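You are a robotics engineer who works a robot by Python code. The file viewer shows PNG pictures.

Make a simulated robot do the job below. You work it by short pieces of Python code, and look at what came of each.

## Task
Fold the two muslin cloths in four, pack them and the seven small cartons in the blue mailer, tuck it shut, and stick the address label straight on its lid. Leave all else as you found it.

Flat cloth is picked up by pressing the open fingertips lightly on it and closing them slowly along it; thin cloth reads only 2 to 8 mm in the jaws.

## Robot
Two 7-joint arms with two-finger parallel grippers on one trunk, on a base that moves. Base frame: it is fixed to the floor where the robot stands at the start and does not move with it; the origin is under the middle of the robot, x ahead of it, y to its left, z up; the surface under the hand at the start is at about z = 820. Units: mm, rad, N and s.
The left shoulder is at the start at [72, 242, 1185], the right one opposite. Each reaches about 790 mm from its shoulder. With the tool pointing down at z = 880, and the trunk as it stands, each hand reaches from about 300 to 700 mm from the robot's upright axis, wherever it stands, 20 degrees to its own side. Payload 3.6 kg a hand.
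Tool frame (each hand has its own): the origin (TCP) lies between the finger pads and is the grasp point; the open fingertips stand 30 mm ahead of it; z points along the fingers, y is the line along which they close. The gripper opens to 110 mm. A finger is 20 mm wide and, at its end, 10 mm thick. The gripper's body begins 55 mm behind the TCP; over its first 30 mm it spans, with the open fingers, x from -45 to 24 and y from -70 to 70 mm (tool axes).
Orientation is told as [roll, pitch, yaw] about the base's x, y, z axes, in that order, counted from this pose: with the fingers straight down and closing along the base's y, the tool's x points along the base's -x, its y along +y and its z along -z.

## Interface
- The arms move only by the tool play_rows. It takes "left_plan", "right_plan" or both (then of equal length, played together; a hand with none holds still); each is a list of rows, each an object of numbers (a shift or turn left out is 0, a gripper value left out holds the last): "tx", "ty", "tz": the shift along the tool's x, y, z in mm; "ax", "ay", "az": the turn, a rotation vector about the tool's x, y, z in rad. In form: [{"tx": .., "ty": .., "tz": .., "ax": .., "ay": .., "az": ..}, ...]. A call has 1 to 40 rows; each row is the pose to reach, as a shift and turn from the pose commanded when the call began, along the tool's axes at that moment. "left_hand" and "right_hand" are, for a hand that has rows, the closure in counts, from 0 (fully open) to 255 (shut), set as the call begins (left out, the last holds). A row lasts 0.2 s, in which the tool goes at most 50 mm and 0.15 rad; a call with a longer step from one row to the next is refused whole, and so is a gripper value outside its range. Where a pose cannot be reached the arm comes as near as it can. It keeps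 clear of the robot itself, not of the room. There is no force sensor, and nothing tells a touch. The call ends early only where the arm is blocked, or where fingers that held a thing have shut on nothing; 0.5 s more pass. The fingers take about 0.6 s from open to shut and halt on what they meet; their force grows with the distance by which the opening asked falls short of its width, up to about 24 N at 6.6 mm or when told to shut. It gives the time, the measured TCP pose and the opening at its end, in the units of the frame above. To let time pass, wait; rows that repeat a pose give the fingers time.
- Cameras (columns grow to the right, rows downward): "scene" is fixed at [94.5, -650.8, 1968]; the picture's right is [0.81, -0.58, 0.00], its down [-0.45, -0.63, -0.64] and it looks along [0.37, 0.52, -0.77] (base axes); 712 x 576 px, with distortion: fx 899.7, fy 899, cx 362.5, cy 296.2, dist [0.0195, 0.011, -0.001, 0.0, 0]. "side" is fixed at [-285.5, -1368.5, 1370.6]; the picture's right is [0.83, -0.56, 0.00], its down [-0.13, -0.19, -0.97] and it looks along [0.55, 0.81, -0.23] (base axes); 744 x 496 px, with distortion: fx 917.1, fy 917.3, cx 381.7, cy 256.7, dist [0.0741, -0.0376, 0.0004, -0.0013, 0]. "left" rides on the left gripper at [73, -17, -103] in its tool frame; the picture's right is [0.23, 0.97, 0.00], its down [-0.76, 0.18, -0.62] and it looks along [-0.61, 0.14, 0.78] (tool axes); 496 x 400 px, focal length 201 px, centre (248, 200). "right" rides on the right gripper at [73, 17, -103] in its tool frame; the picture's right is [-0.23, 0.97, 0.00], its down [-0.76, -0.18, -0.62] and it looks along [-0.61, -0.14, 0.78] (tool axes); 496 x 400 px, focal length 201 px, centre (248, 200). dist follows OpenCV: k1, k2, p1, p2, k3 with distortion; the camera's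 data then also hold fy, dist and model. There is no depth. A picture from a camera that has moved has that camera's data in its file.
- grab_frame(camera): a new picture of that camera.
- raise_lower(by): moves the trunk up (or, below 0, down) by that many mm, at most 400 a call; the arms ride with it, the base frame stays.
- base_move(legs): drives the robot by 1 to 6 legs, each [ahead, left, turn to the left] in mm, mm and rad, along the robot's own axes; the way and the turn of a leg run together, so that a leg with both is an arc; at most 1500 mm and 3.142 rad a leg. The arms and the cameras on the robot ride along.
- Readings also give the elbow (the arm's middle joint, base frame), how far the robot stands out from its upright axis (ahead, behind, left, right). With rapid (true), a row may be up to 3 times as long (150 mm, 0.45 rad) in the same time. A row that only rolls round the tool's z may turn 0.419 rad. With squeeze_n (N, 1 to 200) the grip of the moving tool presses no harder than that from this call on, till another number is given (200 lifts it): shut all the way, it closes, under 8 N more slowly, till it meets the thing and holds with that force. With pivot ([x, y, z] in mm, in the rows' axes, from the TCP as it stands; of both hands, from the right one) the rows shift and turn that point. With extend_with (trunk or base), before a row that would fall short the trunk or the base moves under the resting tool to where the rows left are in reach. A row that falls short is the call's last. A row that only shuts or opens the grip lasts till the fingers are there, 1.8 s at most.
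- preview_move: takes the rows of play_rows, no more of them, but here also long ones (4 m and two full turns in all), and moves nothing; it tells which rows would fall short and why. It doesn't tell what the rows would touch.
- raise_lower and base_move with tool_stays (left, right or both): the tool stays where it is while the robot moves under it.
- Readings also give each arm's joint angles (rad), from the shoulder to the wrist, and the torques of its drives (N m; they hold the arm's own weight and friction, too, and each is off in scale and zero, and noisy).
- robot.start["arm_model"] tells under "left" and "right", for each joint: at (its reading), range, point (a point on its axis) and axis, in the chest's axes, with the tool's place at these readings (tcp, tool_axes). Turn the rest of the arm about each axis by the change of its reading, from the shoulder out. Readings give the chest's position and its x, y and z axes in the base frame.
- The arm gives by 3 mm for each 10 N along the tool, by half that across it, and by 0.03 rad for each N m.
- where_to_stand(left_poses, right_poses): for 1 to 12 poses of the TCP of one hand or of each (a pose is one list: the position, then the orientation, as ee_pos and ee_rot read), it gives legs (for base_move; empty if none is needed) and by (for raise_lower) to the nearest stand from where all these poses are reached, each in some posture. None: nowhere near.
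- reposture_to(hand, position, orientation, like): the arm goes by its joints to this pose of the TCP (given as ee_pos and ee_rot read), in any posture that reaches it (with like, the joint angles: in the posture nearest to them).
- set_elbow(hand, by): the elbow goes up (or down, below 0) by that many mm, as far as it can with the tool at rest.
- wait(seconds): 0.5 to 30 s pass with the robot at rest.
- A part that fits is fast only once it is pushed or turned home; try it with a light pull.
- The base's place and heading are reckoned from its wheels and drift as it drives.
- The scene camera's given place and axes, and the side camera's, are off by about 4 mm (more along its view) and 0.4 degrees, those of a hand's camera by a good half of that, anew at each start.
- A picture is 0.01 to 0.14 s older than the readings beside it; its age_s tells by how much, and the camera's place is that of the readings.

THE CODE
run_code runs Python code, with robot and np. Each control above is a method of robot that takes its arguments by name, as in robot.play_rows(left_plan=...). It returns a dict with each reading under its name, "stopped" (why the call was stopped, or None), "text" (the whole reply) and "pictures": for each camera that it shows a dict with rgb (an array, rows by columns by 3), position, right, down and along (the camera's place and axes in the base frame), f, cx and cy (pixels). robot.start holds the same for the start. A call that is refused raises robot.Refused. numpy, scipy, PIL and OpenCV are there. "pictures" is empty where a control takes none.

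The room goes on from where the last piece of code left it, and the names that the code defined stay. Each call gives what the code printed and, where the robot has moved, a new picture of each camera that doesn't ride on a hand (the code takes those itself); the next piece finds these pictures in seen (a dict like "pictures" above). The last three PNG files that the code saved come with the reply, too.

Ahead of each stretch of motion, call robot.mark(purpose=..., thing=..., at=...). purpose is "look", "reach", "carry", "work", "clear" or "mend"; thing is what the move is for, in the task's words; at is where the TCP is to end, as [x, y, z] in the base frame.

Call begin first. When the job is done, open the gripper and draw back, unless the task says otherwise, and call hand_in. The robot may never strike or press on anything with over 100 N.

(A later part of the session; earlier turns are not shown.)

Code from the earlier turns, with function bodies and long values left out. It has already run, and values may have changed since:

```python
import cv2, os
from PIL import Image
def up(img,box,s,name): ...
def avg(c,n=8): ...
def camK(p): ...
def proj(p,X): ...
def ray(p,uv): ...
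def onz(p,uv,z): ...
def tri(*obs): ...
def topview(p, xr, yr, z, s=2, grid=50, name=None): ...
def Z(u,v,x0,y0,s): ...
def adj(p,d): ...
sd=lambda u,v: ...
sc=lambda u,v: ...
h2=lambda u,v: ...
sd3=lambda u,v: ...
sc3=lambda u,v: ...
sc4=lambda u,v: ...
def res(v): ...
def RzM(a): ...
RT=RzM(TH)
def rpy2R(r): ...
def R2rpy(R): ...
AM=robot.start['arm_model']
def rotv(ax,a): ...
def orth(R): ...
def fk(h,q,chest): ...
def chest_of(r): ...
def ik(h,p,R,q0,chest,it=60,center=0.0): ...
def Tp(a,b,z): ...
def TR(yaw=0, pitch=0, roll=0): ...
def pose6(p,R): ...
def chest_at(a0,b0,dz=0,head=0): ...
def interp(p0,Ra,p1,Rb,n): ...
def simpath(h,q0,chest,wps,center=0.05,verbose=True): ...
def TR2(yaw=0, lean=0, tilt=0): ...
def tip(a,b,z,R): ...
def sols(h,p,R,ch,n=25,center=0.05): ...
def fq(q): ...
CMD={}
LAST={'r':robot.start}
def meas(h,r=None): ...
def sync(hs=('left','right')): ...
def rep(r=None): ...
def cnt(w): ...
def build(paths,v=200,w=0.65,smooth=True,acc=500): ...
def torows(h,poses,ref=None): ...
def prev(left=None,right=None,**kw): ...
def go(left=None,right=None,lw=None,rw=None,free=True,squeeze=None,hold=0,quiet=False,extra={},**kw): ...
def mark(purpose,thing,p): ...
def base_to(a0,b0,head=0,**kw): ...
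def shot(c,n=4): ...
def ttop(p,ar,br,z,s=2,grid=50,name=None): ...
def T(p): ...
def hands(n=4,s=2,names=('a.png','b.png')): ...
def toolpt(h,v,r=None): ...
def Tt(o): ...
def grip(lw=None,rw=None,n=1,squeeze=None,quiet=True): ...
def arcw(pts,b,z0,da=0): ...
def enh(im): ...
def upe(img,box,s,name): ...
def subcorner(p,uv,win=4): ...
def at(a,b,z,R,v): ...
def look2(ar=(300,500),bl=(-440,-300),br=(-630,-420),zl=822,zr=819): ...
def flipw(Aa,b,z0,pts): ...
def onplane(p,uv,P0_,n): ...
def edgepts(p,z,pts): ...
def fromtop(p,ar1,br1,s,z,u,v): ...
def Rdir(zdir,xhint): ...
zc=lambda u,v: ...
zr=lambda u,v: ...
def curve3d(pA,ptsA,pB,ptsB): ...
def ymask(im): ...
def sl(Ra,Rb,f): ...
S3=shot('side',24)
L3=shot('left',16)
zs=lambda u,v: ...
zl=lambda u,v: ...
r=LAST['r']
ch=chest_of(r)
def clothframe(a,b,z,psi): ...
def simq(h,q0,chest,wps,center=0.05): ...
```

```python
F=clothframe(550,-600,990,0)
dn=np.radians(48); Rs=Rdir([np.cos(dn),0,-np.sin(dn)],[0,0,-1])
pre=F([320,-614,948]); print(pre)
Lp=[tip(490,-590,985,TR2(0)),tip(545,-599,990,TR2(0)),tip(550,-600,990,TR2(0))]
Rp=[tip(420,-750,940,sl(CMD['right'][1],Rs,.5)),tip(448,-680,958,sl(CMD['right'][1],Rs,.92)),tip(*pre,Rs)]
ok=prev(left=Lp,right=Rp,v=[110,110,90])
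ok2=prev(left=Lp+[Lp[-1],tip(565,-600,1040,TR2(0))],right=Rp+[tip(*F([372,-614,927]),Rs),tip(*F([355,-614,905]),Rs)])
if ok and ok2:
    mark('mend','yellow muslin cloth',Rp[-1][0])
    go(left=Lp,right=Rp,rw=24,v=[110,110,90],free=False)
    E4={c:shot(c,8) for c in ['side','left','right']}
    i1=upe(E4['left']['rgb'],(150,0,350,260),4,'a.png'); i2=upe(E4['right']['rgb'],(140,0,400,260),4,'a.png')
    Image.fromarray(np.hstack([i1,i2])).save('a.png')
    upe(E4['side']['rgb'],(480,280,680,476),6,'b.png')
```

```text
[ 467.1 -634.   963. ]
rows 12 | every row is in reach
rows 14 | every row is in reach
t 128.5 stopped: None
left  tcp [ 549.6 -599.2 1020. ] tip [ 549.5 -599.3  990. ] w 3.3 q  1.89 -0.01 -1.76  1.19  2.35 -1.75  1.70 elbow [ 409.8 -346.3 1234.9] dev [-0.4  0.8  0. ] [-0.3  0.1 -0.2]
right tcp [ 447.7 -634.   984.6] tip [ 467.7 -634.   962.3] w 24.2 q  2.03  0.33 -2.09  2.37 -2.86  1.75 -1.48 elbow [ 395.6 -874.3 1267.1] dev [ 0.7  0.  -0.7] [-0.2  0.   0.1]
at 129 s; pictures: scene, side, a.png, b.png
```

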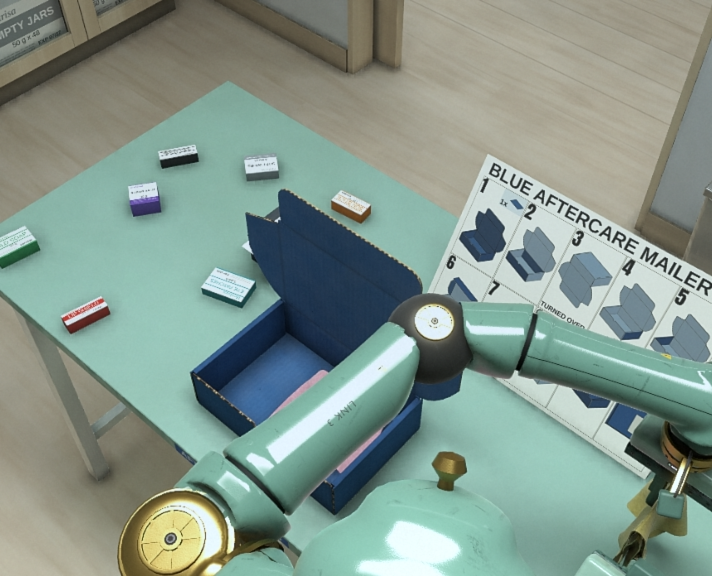

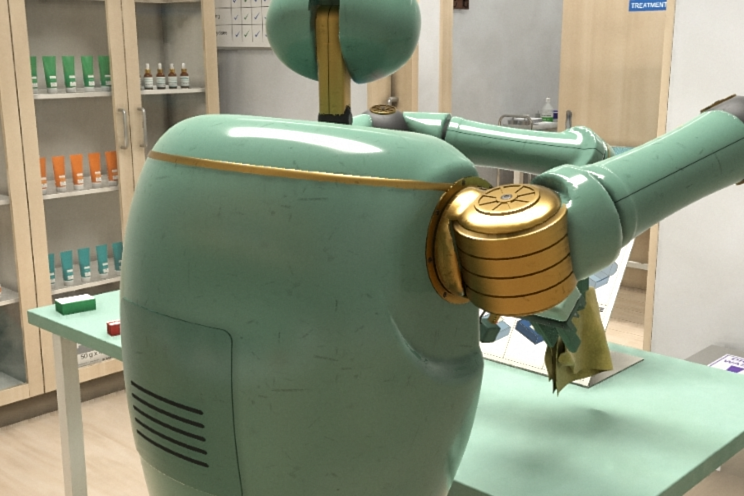

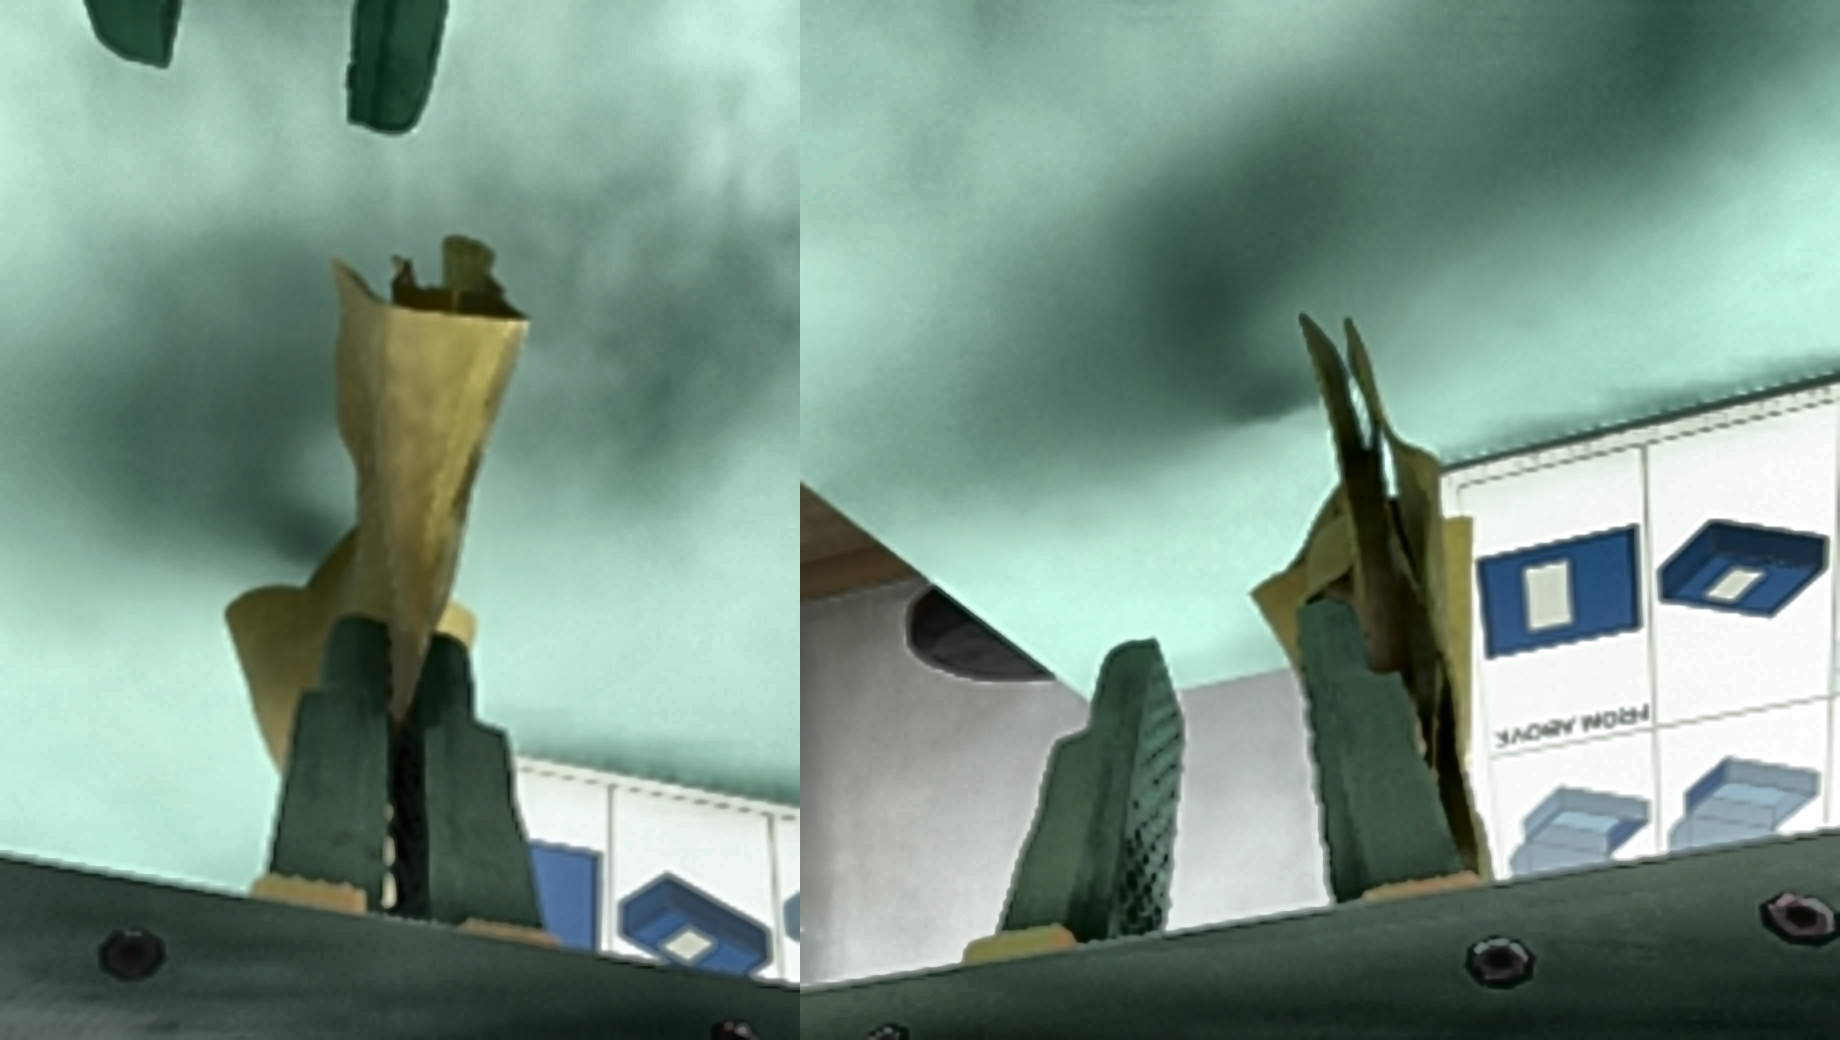

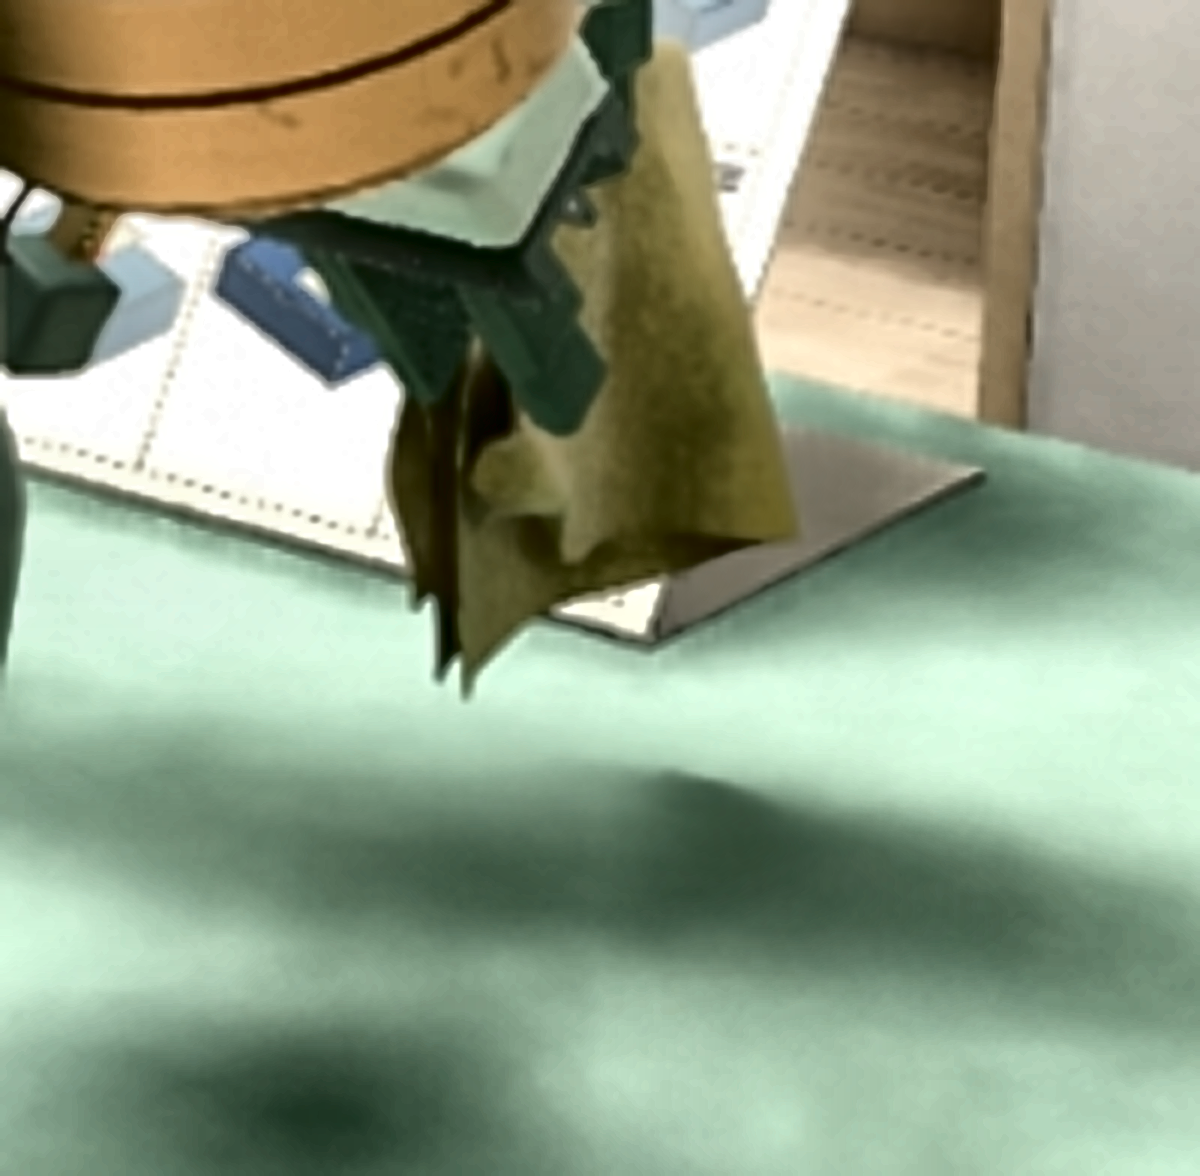

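```python
def vview(p,a,br,zr,s=6,grid=10,name=None,axis='a'):
    # rectified view on the vertical plane a=const (seen from the robot: left is +b), or b=const (seen from the right: right is +a)
    if axis=='a':
        U=np.arange(br[1],br[0],-1/s); Zs=np.arange(zr[1],zr[0],-1/s); UU,ZZ=np.meshgrid(U,Zs); X=np.c_[np.full(UU.size,a),UU.ravel(),ZZ.ravel()]
    else:
        U=np.arange(br[0],br[1],1/s); Zs=np.arange(zr[1],zr[0],-1/s); UU,ZZ=np.meshgrid(U,Zs); X=np.c_[UU.ravel(),np.full(UU.size,a),ZZ.ravel()]
    uv=proj(p,X@RT.T).reshape(*UU.shape,2).astype(np.float32)
    im=enh(cv2.remap(p['rgb'],uv[...,0],uv[...,1],cv2.INTER_CUBIC)); ov=im.copy()
    for g in np.arange(np.ceil(br[0]/grid)*grid,br[1],grid):
        x=int(round((br[1]-g)*s if axis=='a' else (g-br[0])*s)); cv2.line(ov,(x,0),(x,im.shape[0]),(255,255,0),1)
    for g in np.arange(np.ceil(zr[0]/grid)*grid,zr[1],grid):
        y=int(round((zr[1]-g)*s)); cv2.line(ov,(0,y),(im.shape[1],y),(255,255,0),1)
    im=cv2.addWeighted(im,.65,ov,.35,0)
    for g in np.arange(np.ceil(br[0]/grid)*grid,br[1],grid):
        x=int(round((br[1]-g)*s if axis=='a' else (g-br[0])*s)); cv2.putText(im,str(int(g)),(x+2,12),0,.4,(255,0,0),1)
    for g in np.arange(np.ceil(zr[0]/grid)*grid,zr[1],grid):
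        y=int(round((zr[1]-g)*s)); cv2.putText(im,str(int(g)),(2,y-2),0,.4,(255,0,0),1)
    if name: Image.fromarray(im).save(name)
    return im
R4=shot('right',20)
vview(R4,492,(-660,-580),(860,1010),s=8,name='a.png')
upe(R4['rgb'],(240,70,320,230),8,'b.png')
print(T(np.array(R4['position'])))
```

```text
[ 323.6 -617.4 1013. ]
at 129 s; pictures: a.png, b.png
```

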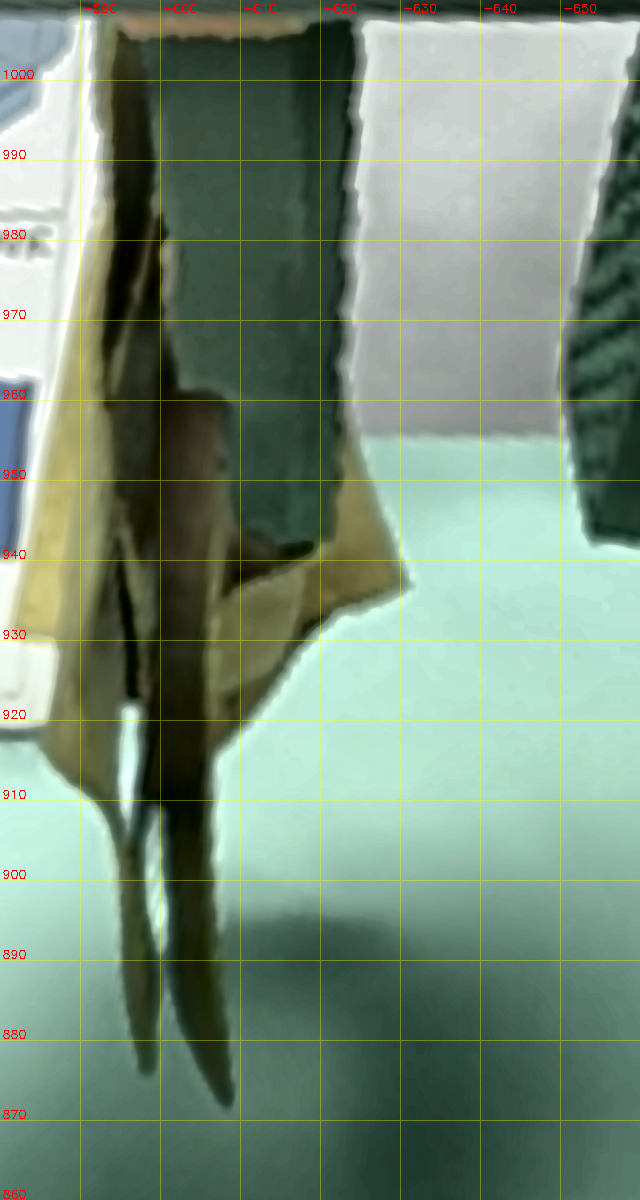

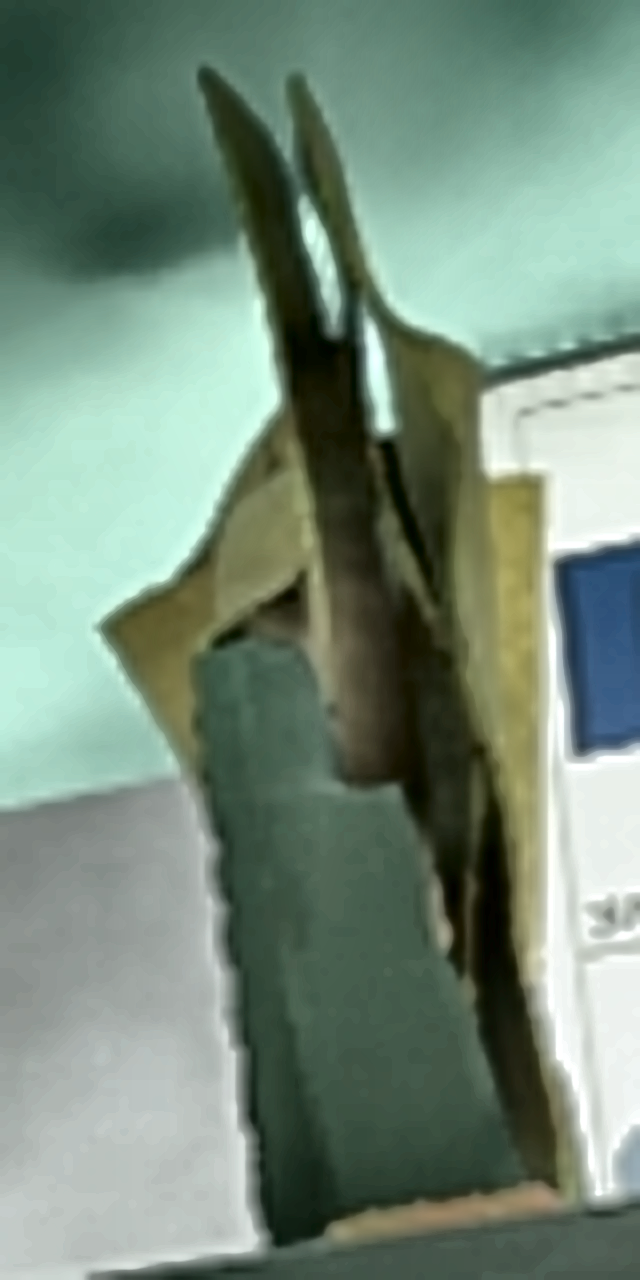

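```python
L4=shot('left',20)
upe(L4['rgb'],(220,10,300,100),13,'a.png')
print('cam',T(np.array(L4['position'])))
ttop(L4,(455,520),(-660,-580),957,s=12,grid=10,name='b.png')
upe(shot('scene',16)['rgb'],(600,470,712,576),10,'c.png');
```

```text
cam [ 476.7 -615.4 1123.2]
at 129 s; pictures: a.png, b.png, c.png
```

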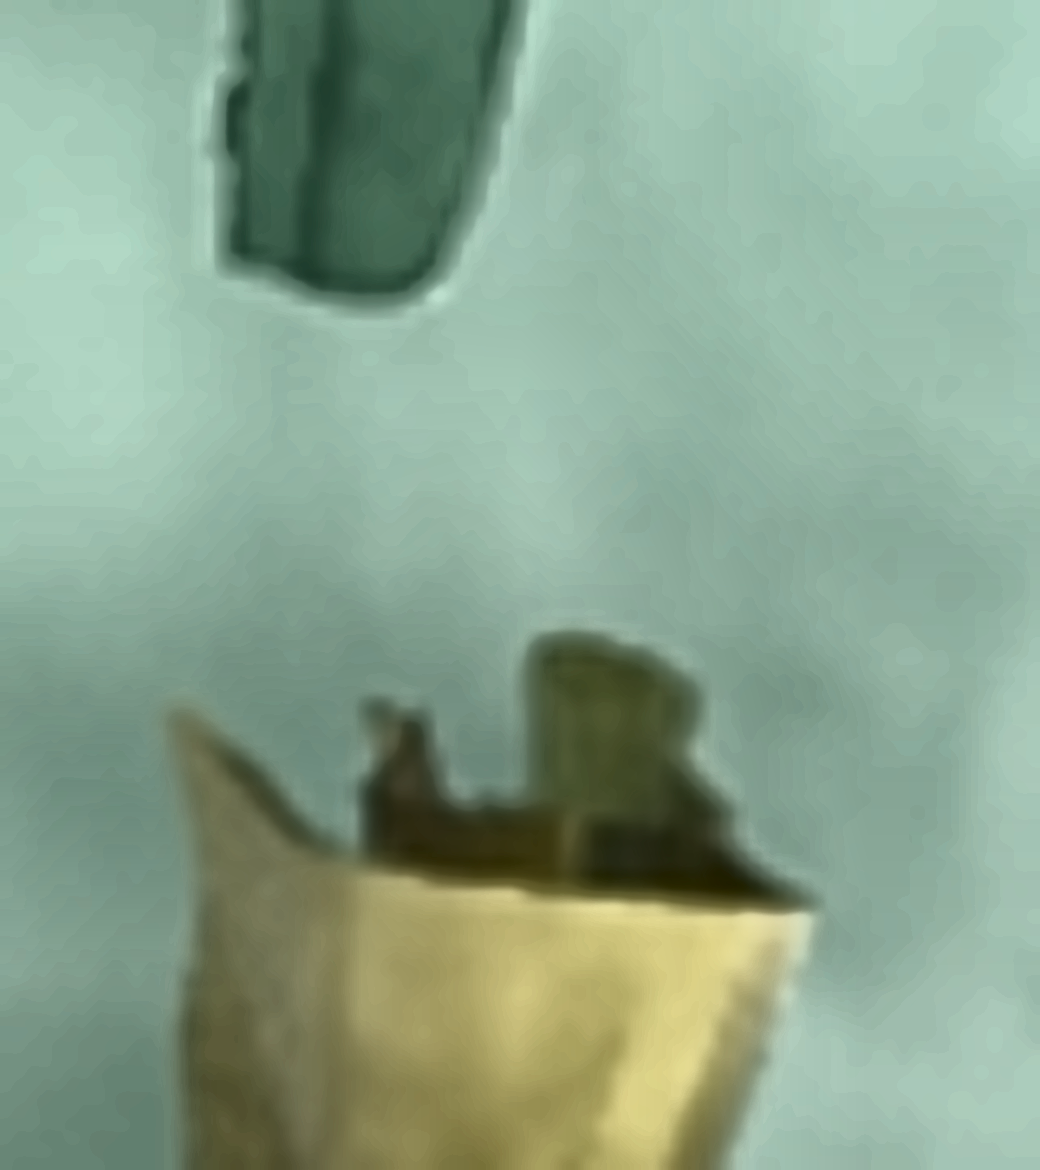

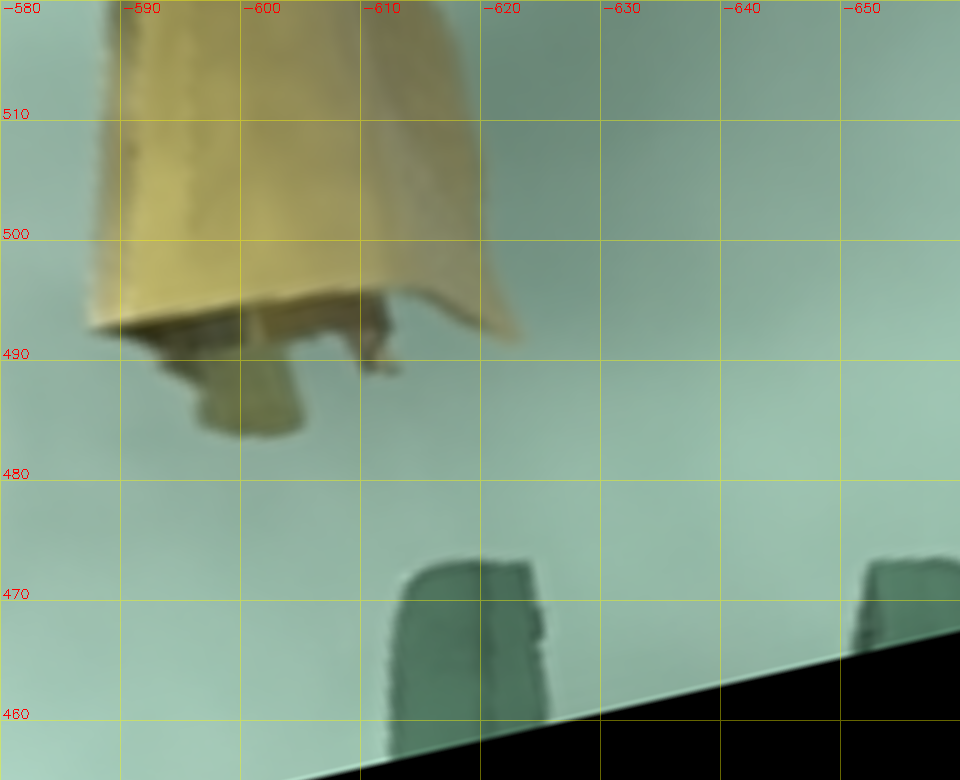

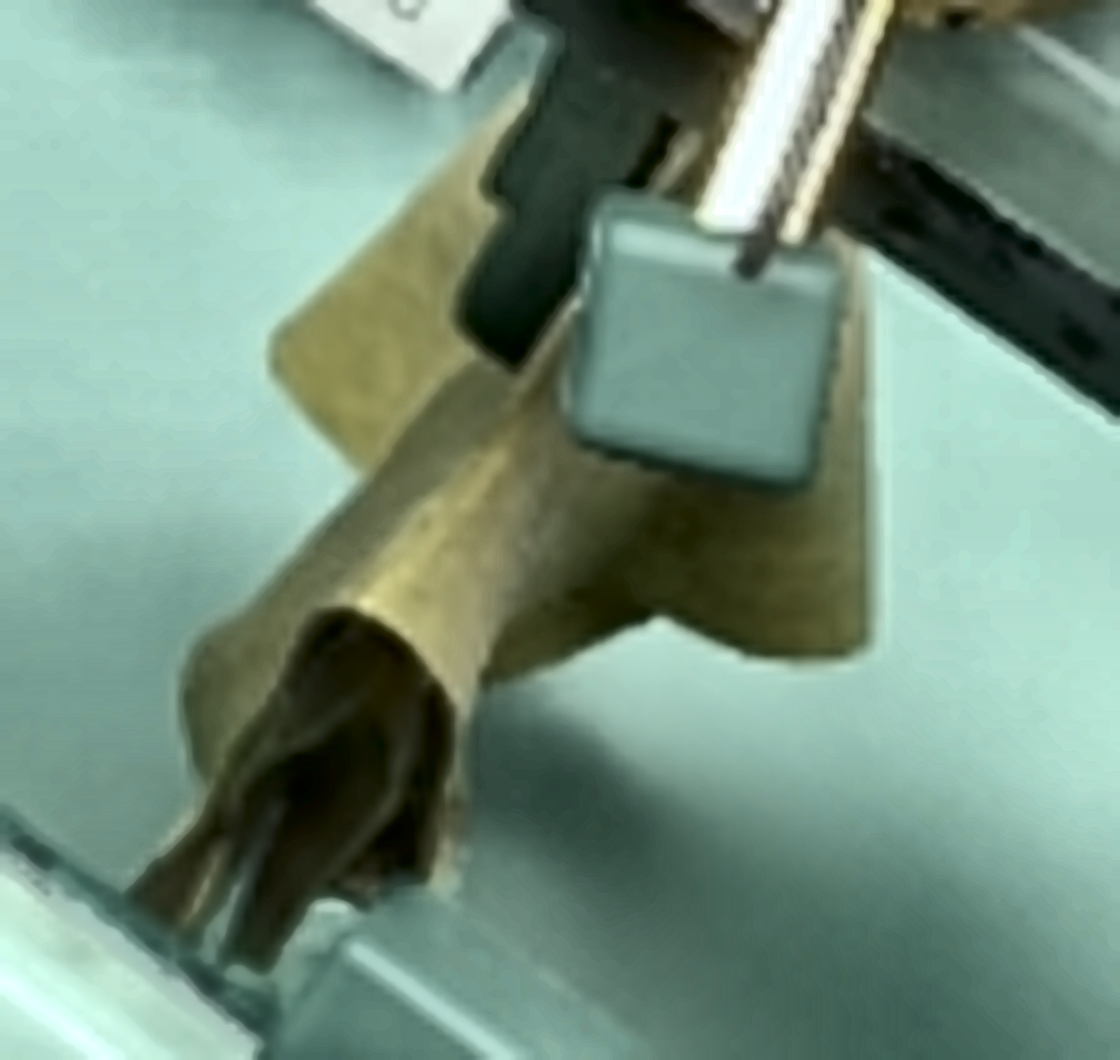

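```python
Rp=[tip(478,-630.5,956,Rs),tip(502,-630.5,953,Rs),tip(518,-629.5,942,Rs)]
if prev(right=Rp,v=45):
    mark('mend','yellow muslin cloth',Rp[-1][0])
    go(right=Rp,v=45,free=False)
    E5={c:shot(c,10) for c in ['side','left','right']}
    i1=upe(E5['left']['rgb'],(170,0,330,200),5.2,'a.png'); i2=upe(E5['right']['rgb'],(190,40,350,240),5.2,'a.png')
    Image.fromarray(np.hstack([i1,i2])).save('a.png')
    upe(E5['side']['rgb'],(520,290,630,410),10,'b.png')
```

```text
rows 7 | every row is in reach
t 130.5 stopped: None
left  tcp [ 549.5 -599.1 1020.1] tip [ 549.5 -599.2  990.1] w 3.3 q  1.89 -0.01 -1.76  1.19  2.35 -1.75  1.70 elbow [ 410.  -345.2 1234.8] dev [-0.5  0.9  0.1] [-0.3  0.1 -0.2]
right tcp [ 497.6 -629.6  963.9] tip [ 517.7 -629.6  941.6] w 24.2 q  1.97  0.34 -2.11  2.19 -2.85  1.60 -1.54 elbow [ 399.1 -880.4 1247.1] dev [-0.3 -0.1 -0.4] [-0.1  0.1  0.1]
at 131 s; pictures: scene, side, a.png, b.png
```

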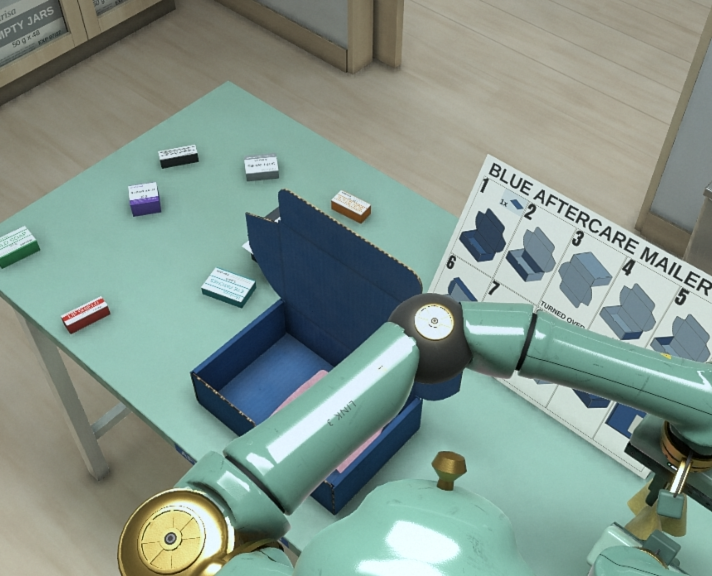

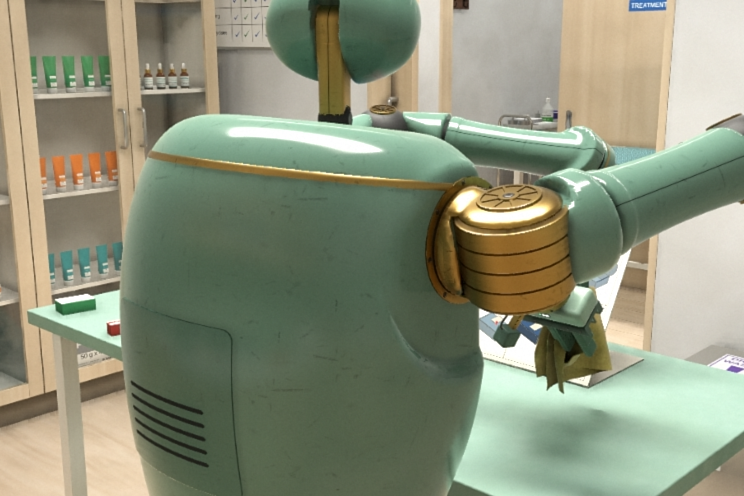

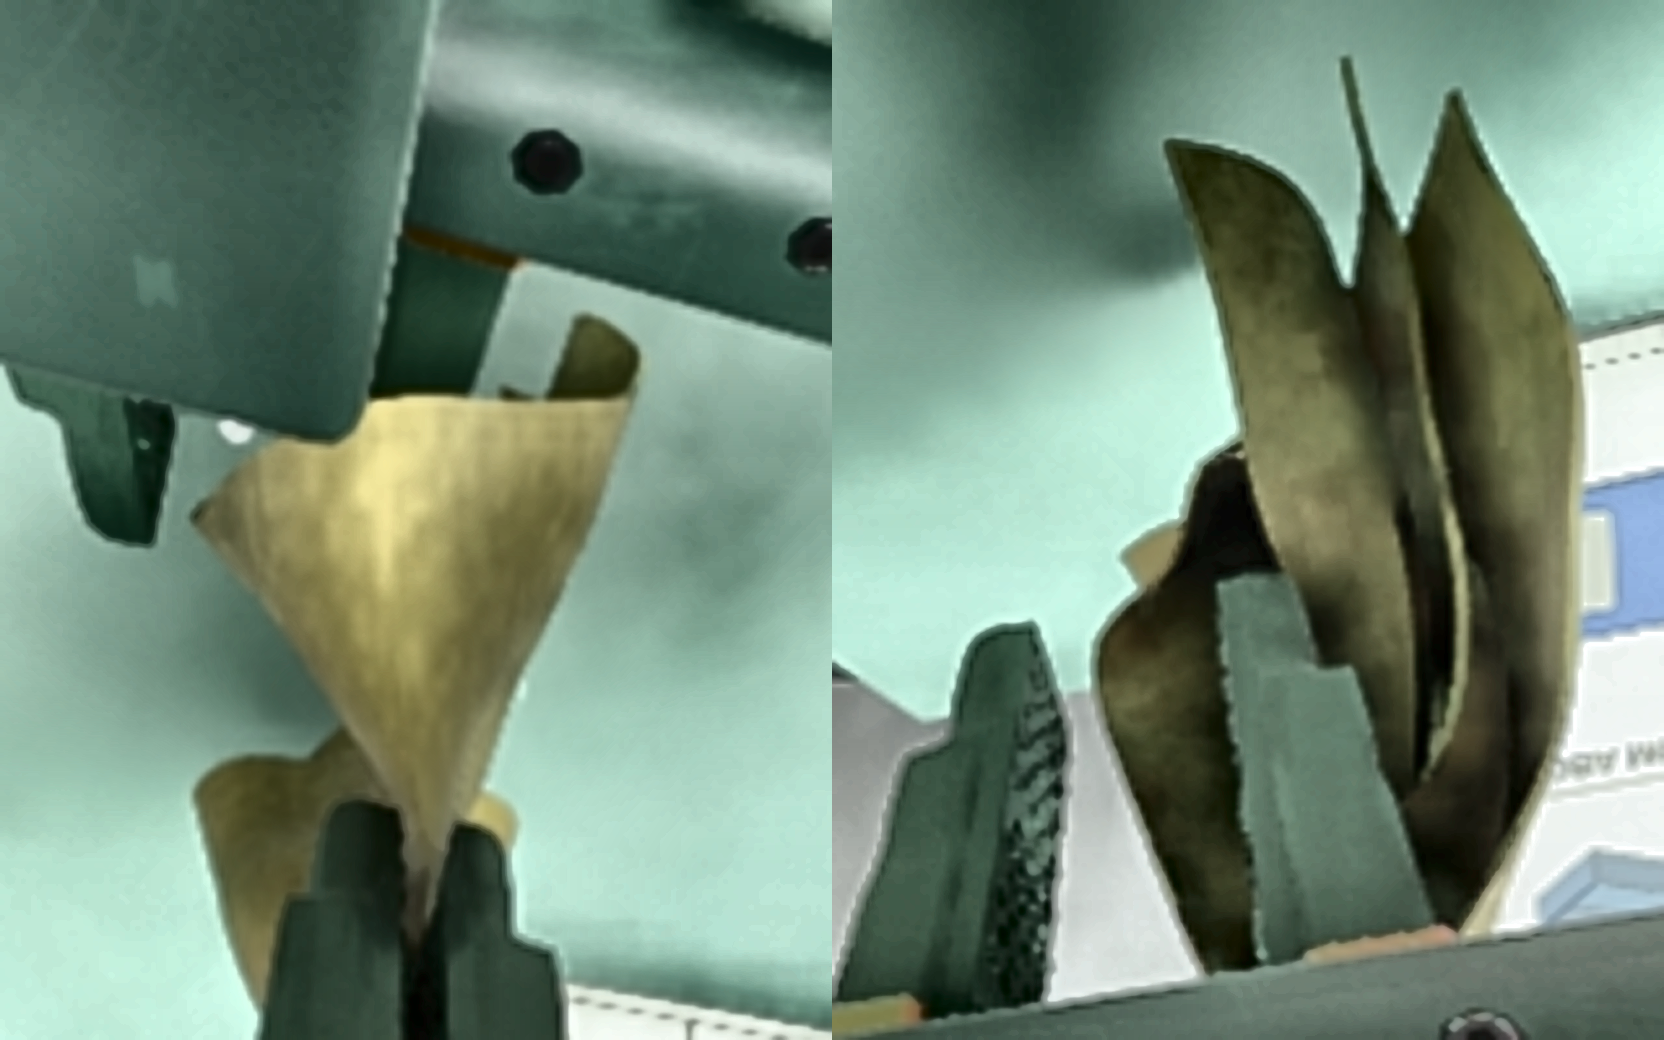

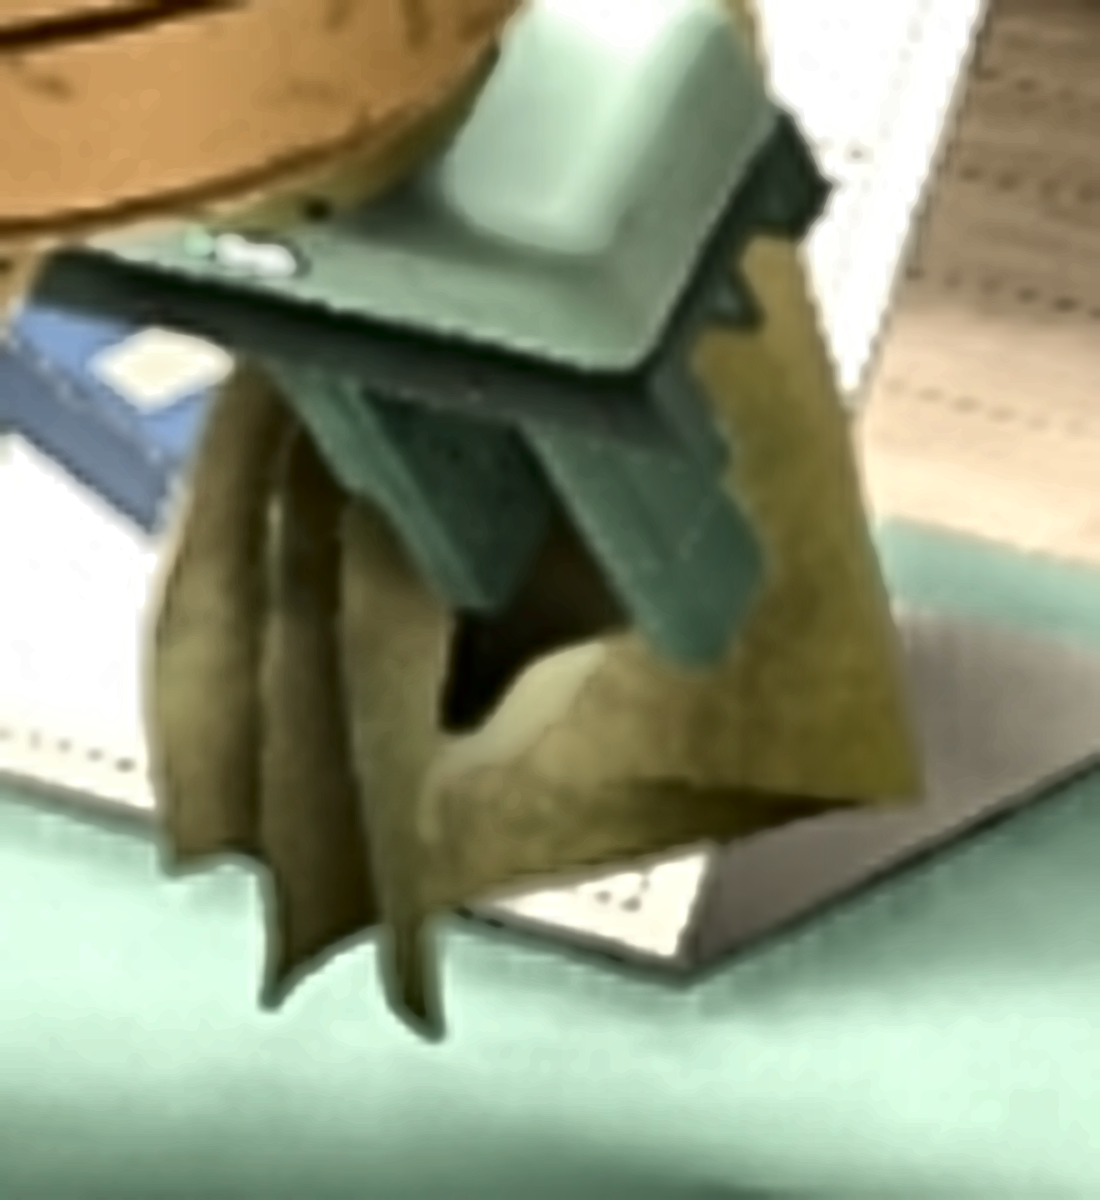

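```python
Rp=[tip(519,-625,930,Rs),tip(516,-621,915,Rs),tip(503,-621,897,Rs),tip(478,-624,893,Rs)]
Lp=[tip(550,-600,994,TR2(0)),tip(550,-600,1003,TR2(0)),tip(550,-600,1016,TR2(0)),tip(550,-600,1030,TR2(0))]
if prev(left=Lp,right=Rp,v=[25,35,45,55]):
    mark('mend','yellow muslin cloth',Rp[-1][0])
    go(left=Lp,right=Rp,rw=12,v=[25,35,45,55],free=False)
    E6={c:shot(c,10) for c in ['side','left','right']}
    i1=upe(E6['left']['rgb'],(170,0,330,200),5.2,'a.png'); i2=upe(E6['right']['rgb'],(190,100,350,300),5.2,'a.png')
    Image.fromarray(np.hstack([i1,i2])).save('a.png')
    upe(E6['side']['rgb'],(520,290,630,410),10,'b.png')
```

```text
rows 10 | every row is in reach
t 133.5 stopped: None
left  tcp [ 550.7 -599.2 1059.8] tip [ 550.7 -599.4 1029.8] w 3.3 q  1.97 -0.01 -1.74  1.17  2.45 -1.83  1.72 elbow [ 406.1 -347.3 1257. ] dev [ 0.7  0.8 -0.2] [-0.3  0.1 -0.2]
right tcp [ 458.6 -624.1  914.7] tip [ 478.6 -624.1  892.3] w 12.1 q  2.08  0.07 -2.40  2.24 -2.85  1.47 -1.07 elbow [ 402.7 -799.2 1276.1] dev [ 0.6 -0.1 -0.6] [-0.1  0.2  0. ]
at 134 s; pictures: scene, side, a.png, b.png
```

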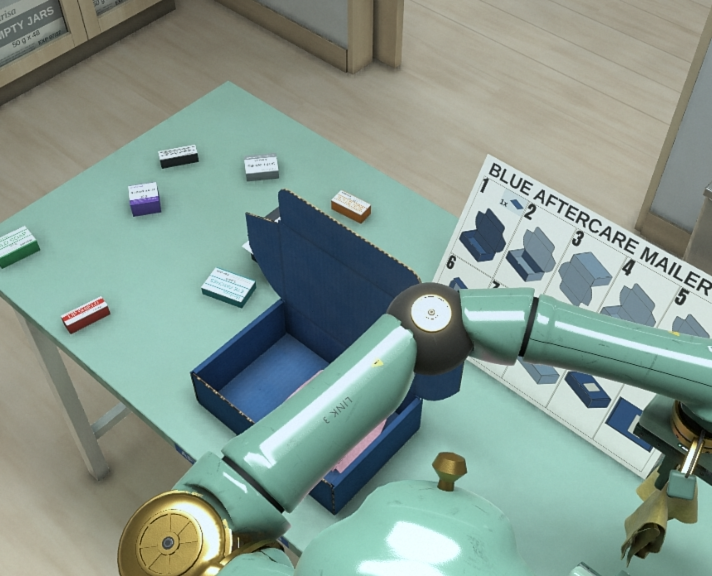

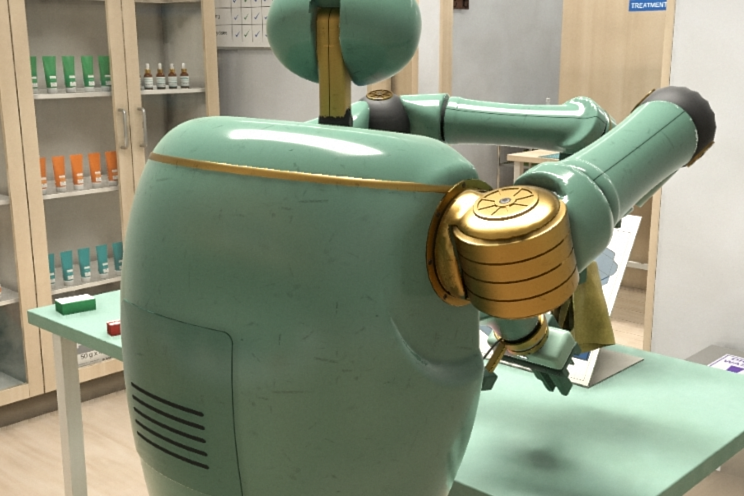

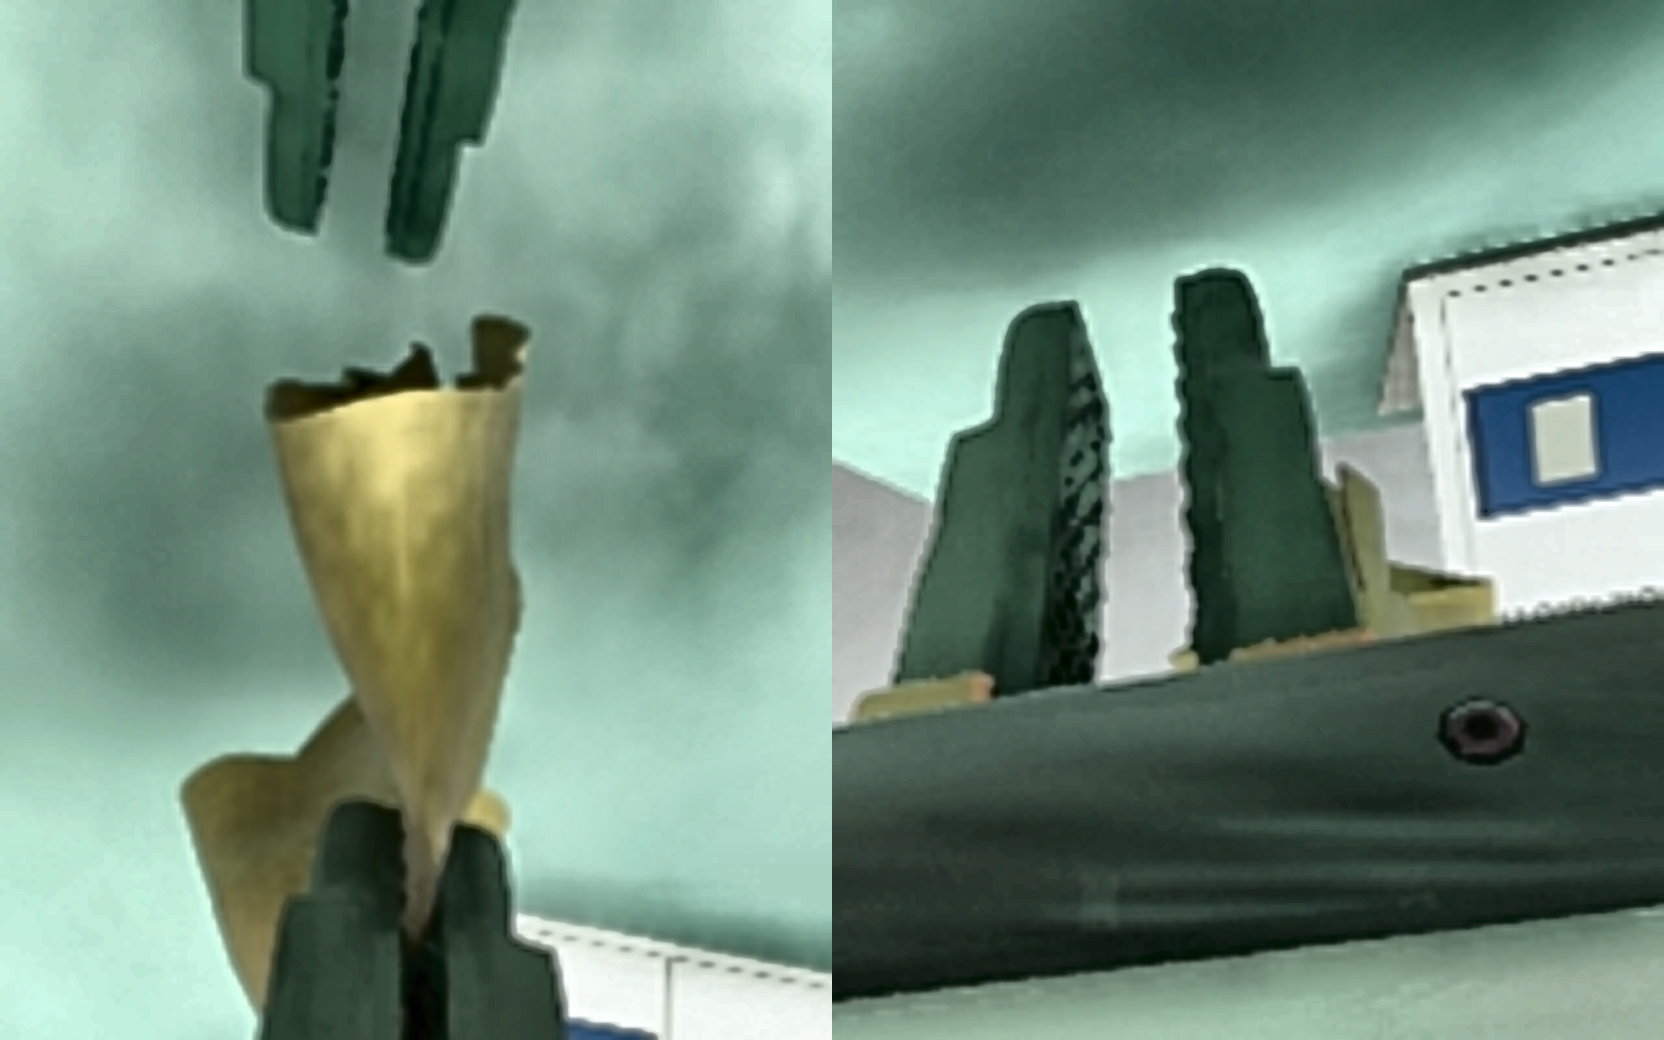

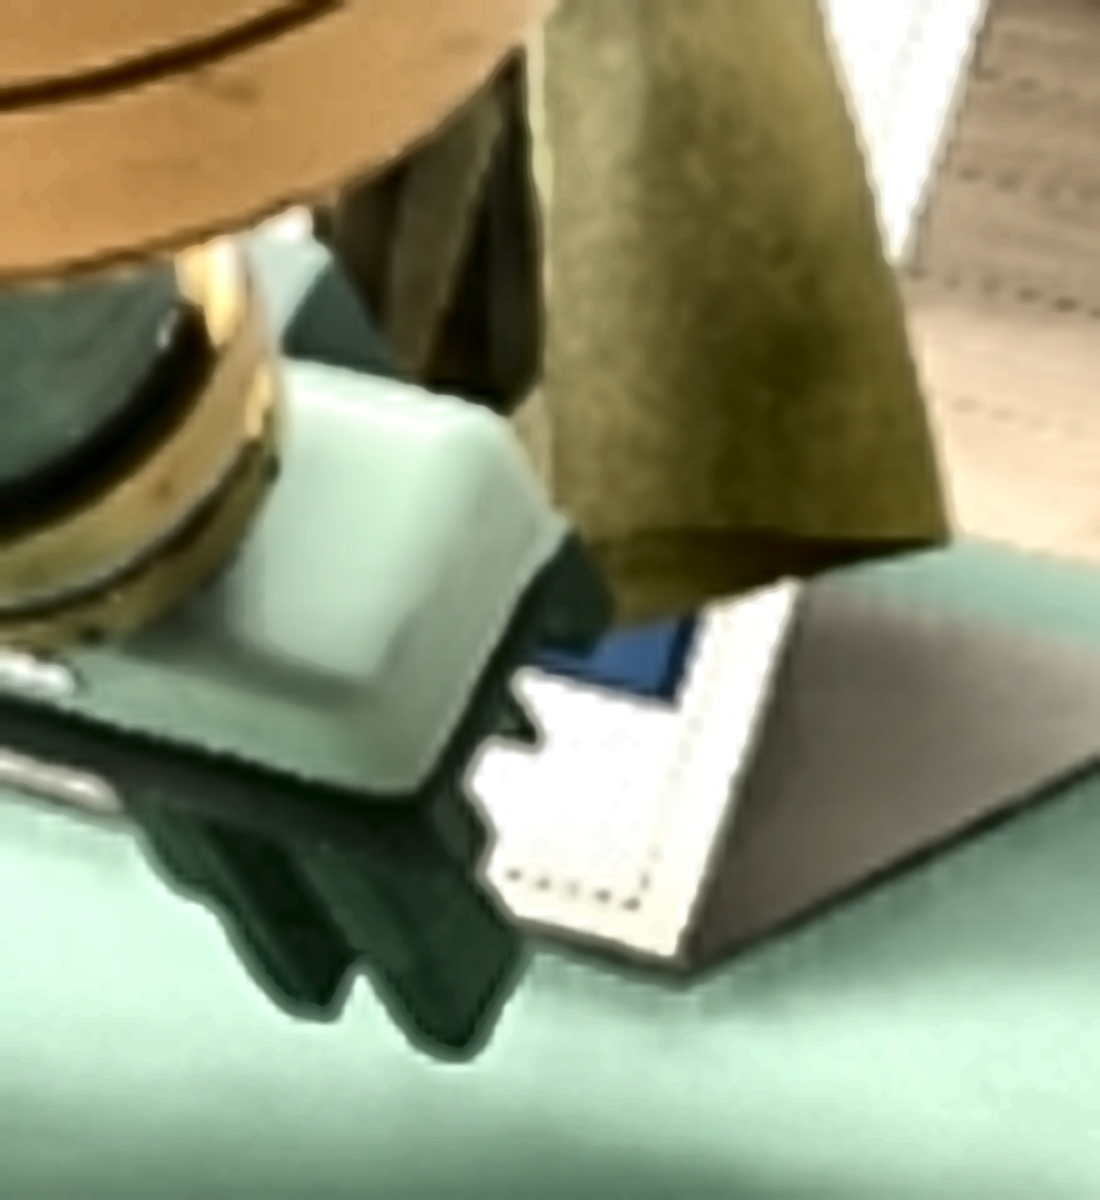

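```python
C6=shot('scene',20); L6=shot('left',20)
upe(C6['rgb'],(600,470,712,576),10,'a.png')
upe(L6['rgb'],(210,45,290,105),16,'b.png');
```

```text
at 134 s; pictures: a.png, b.png
```

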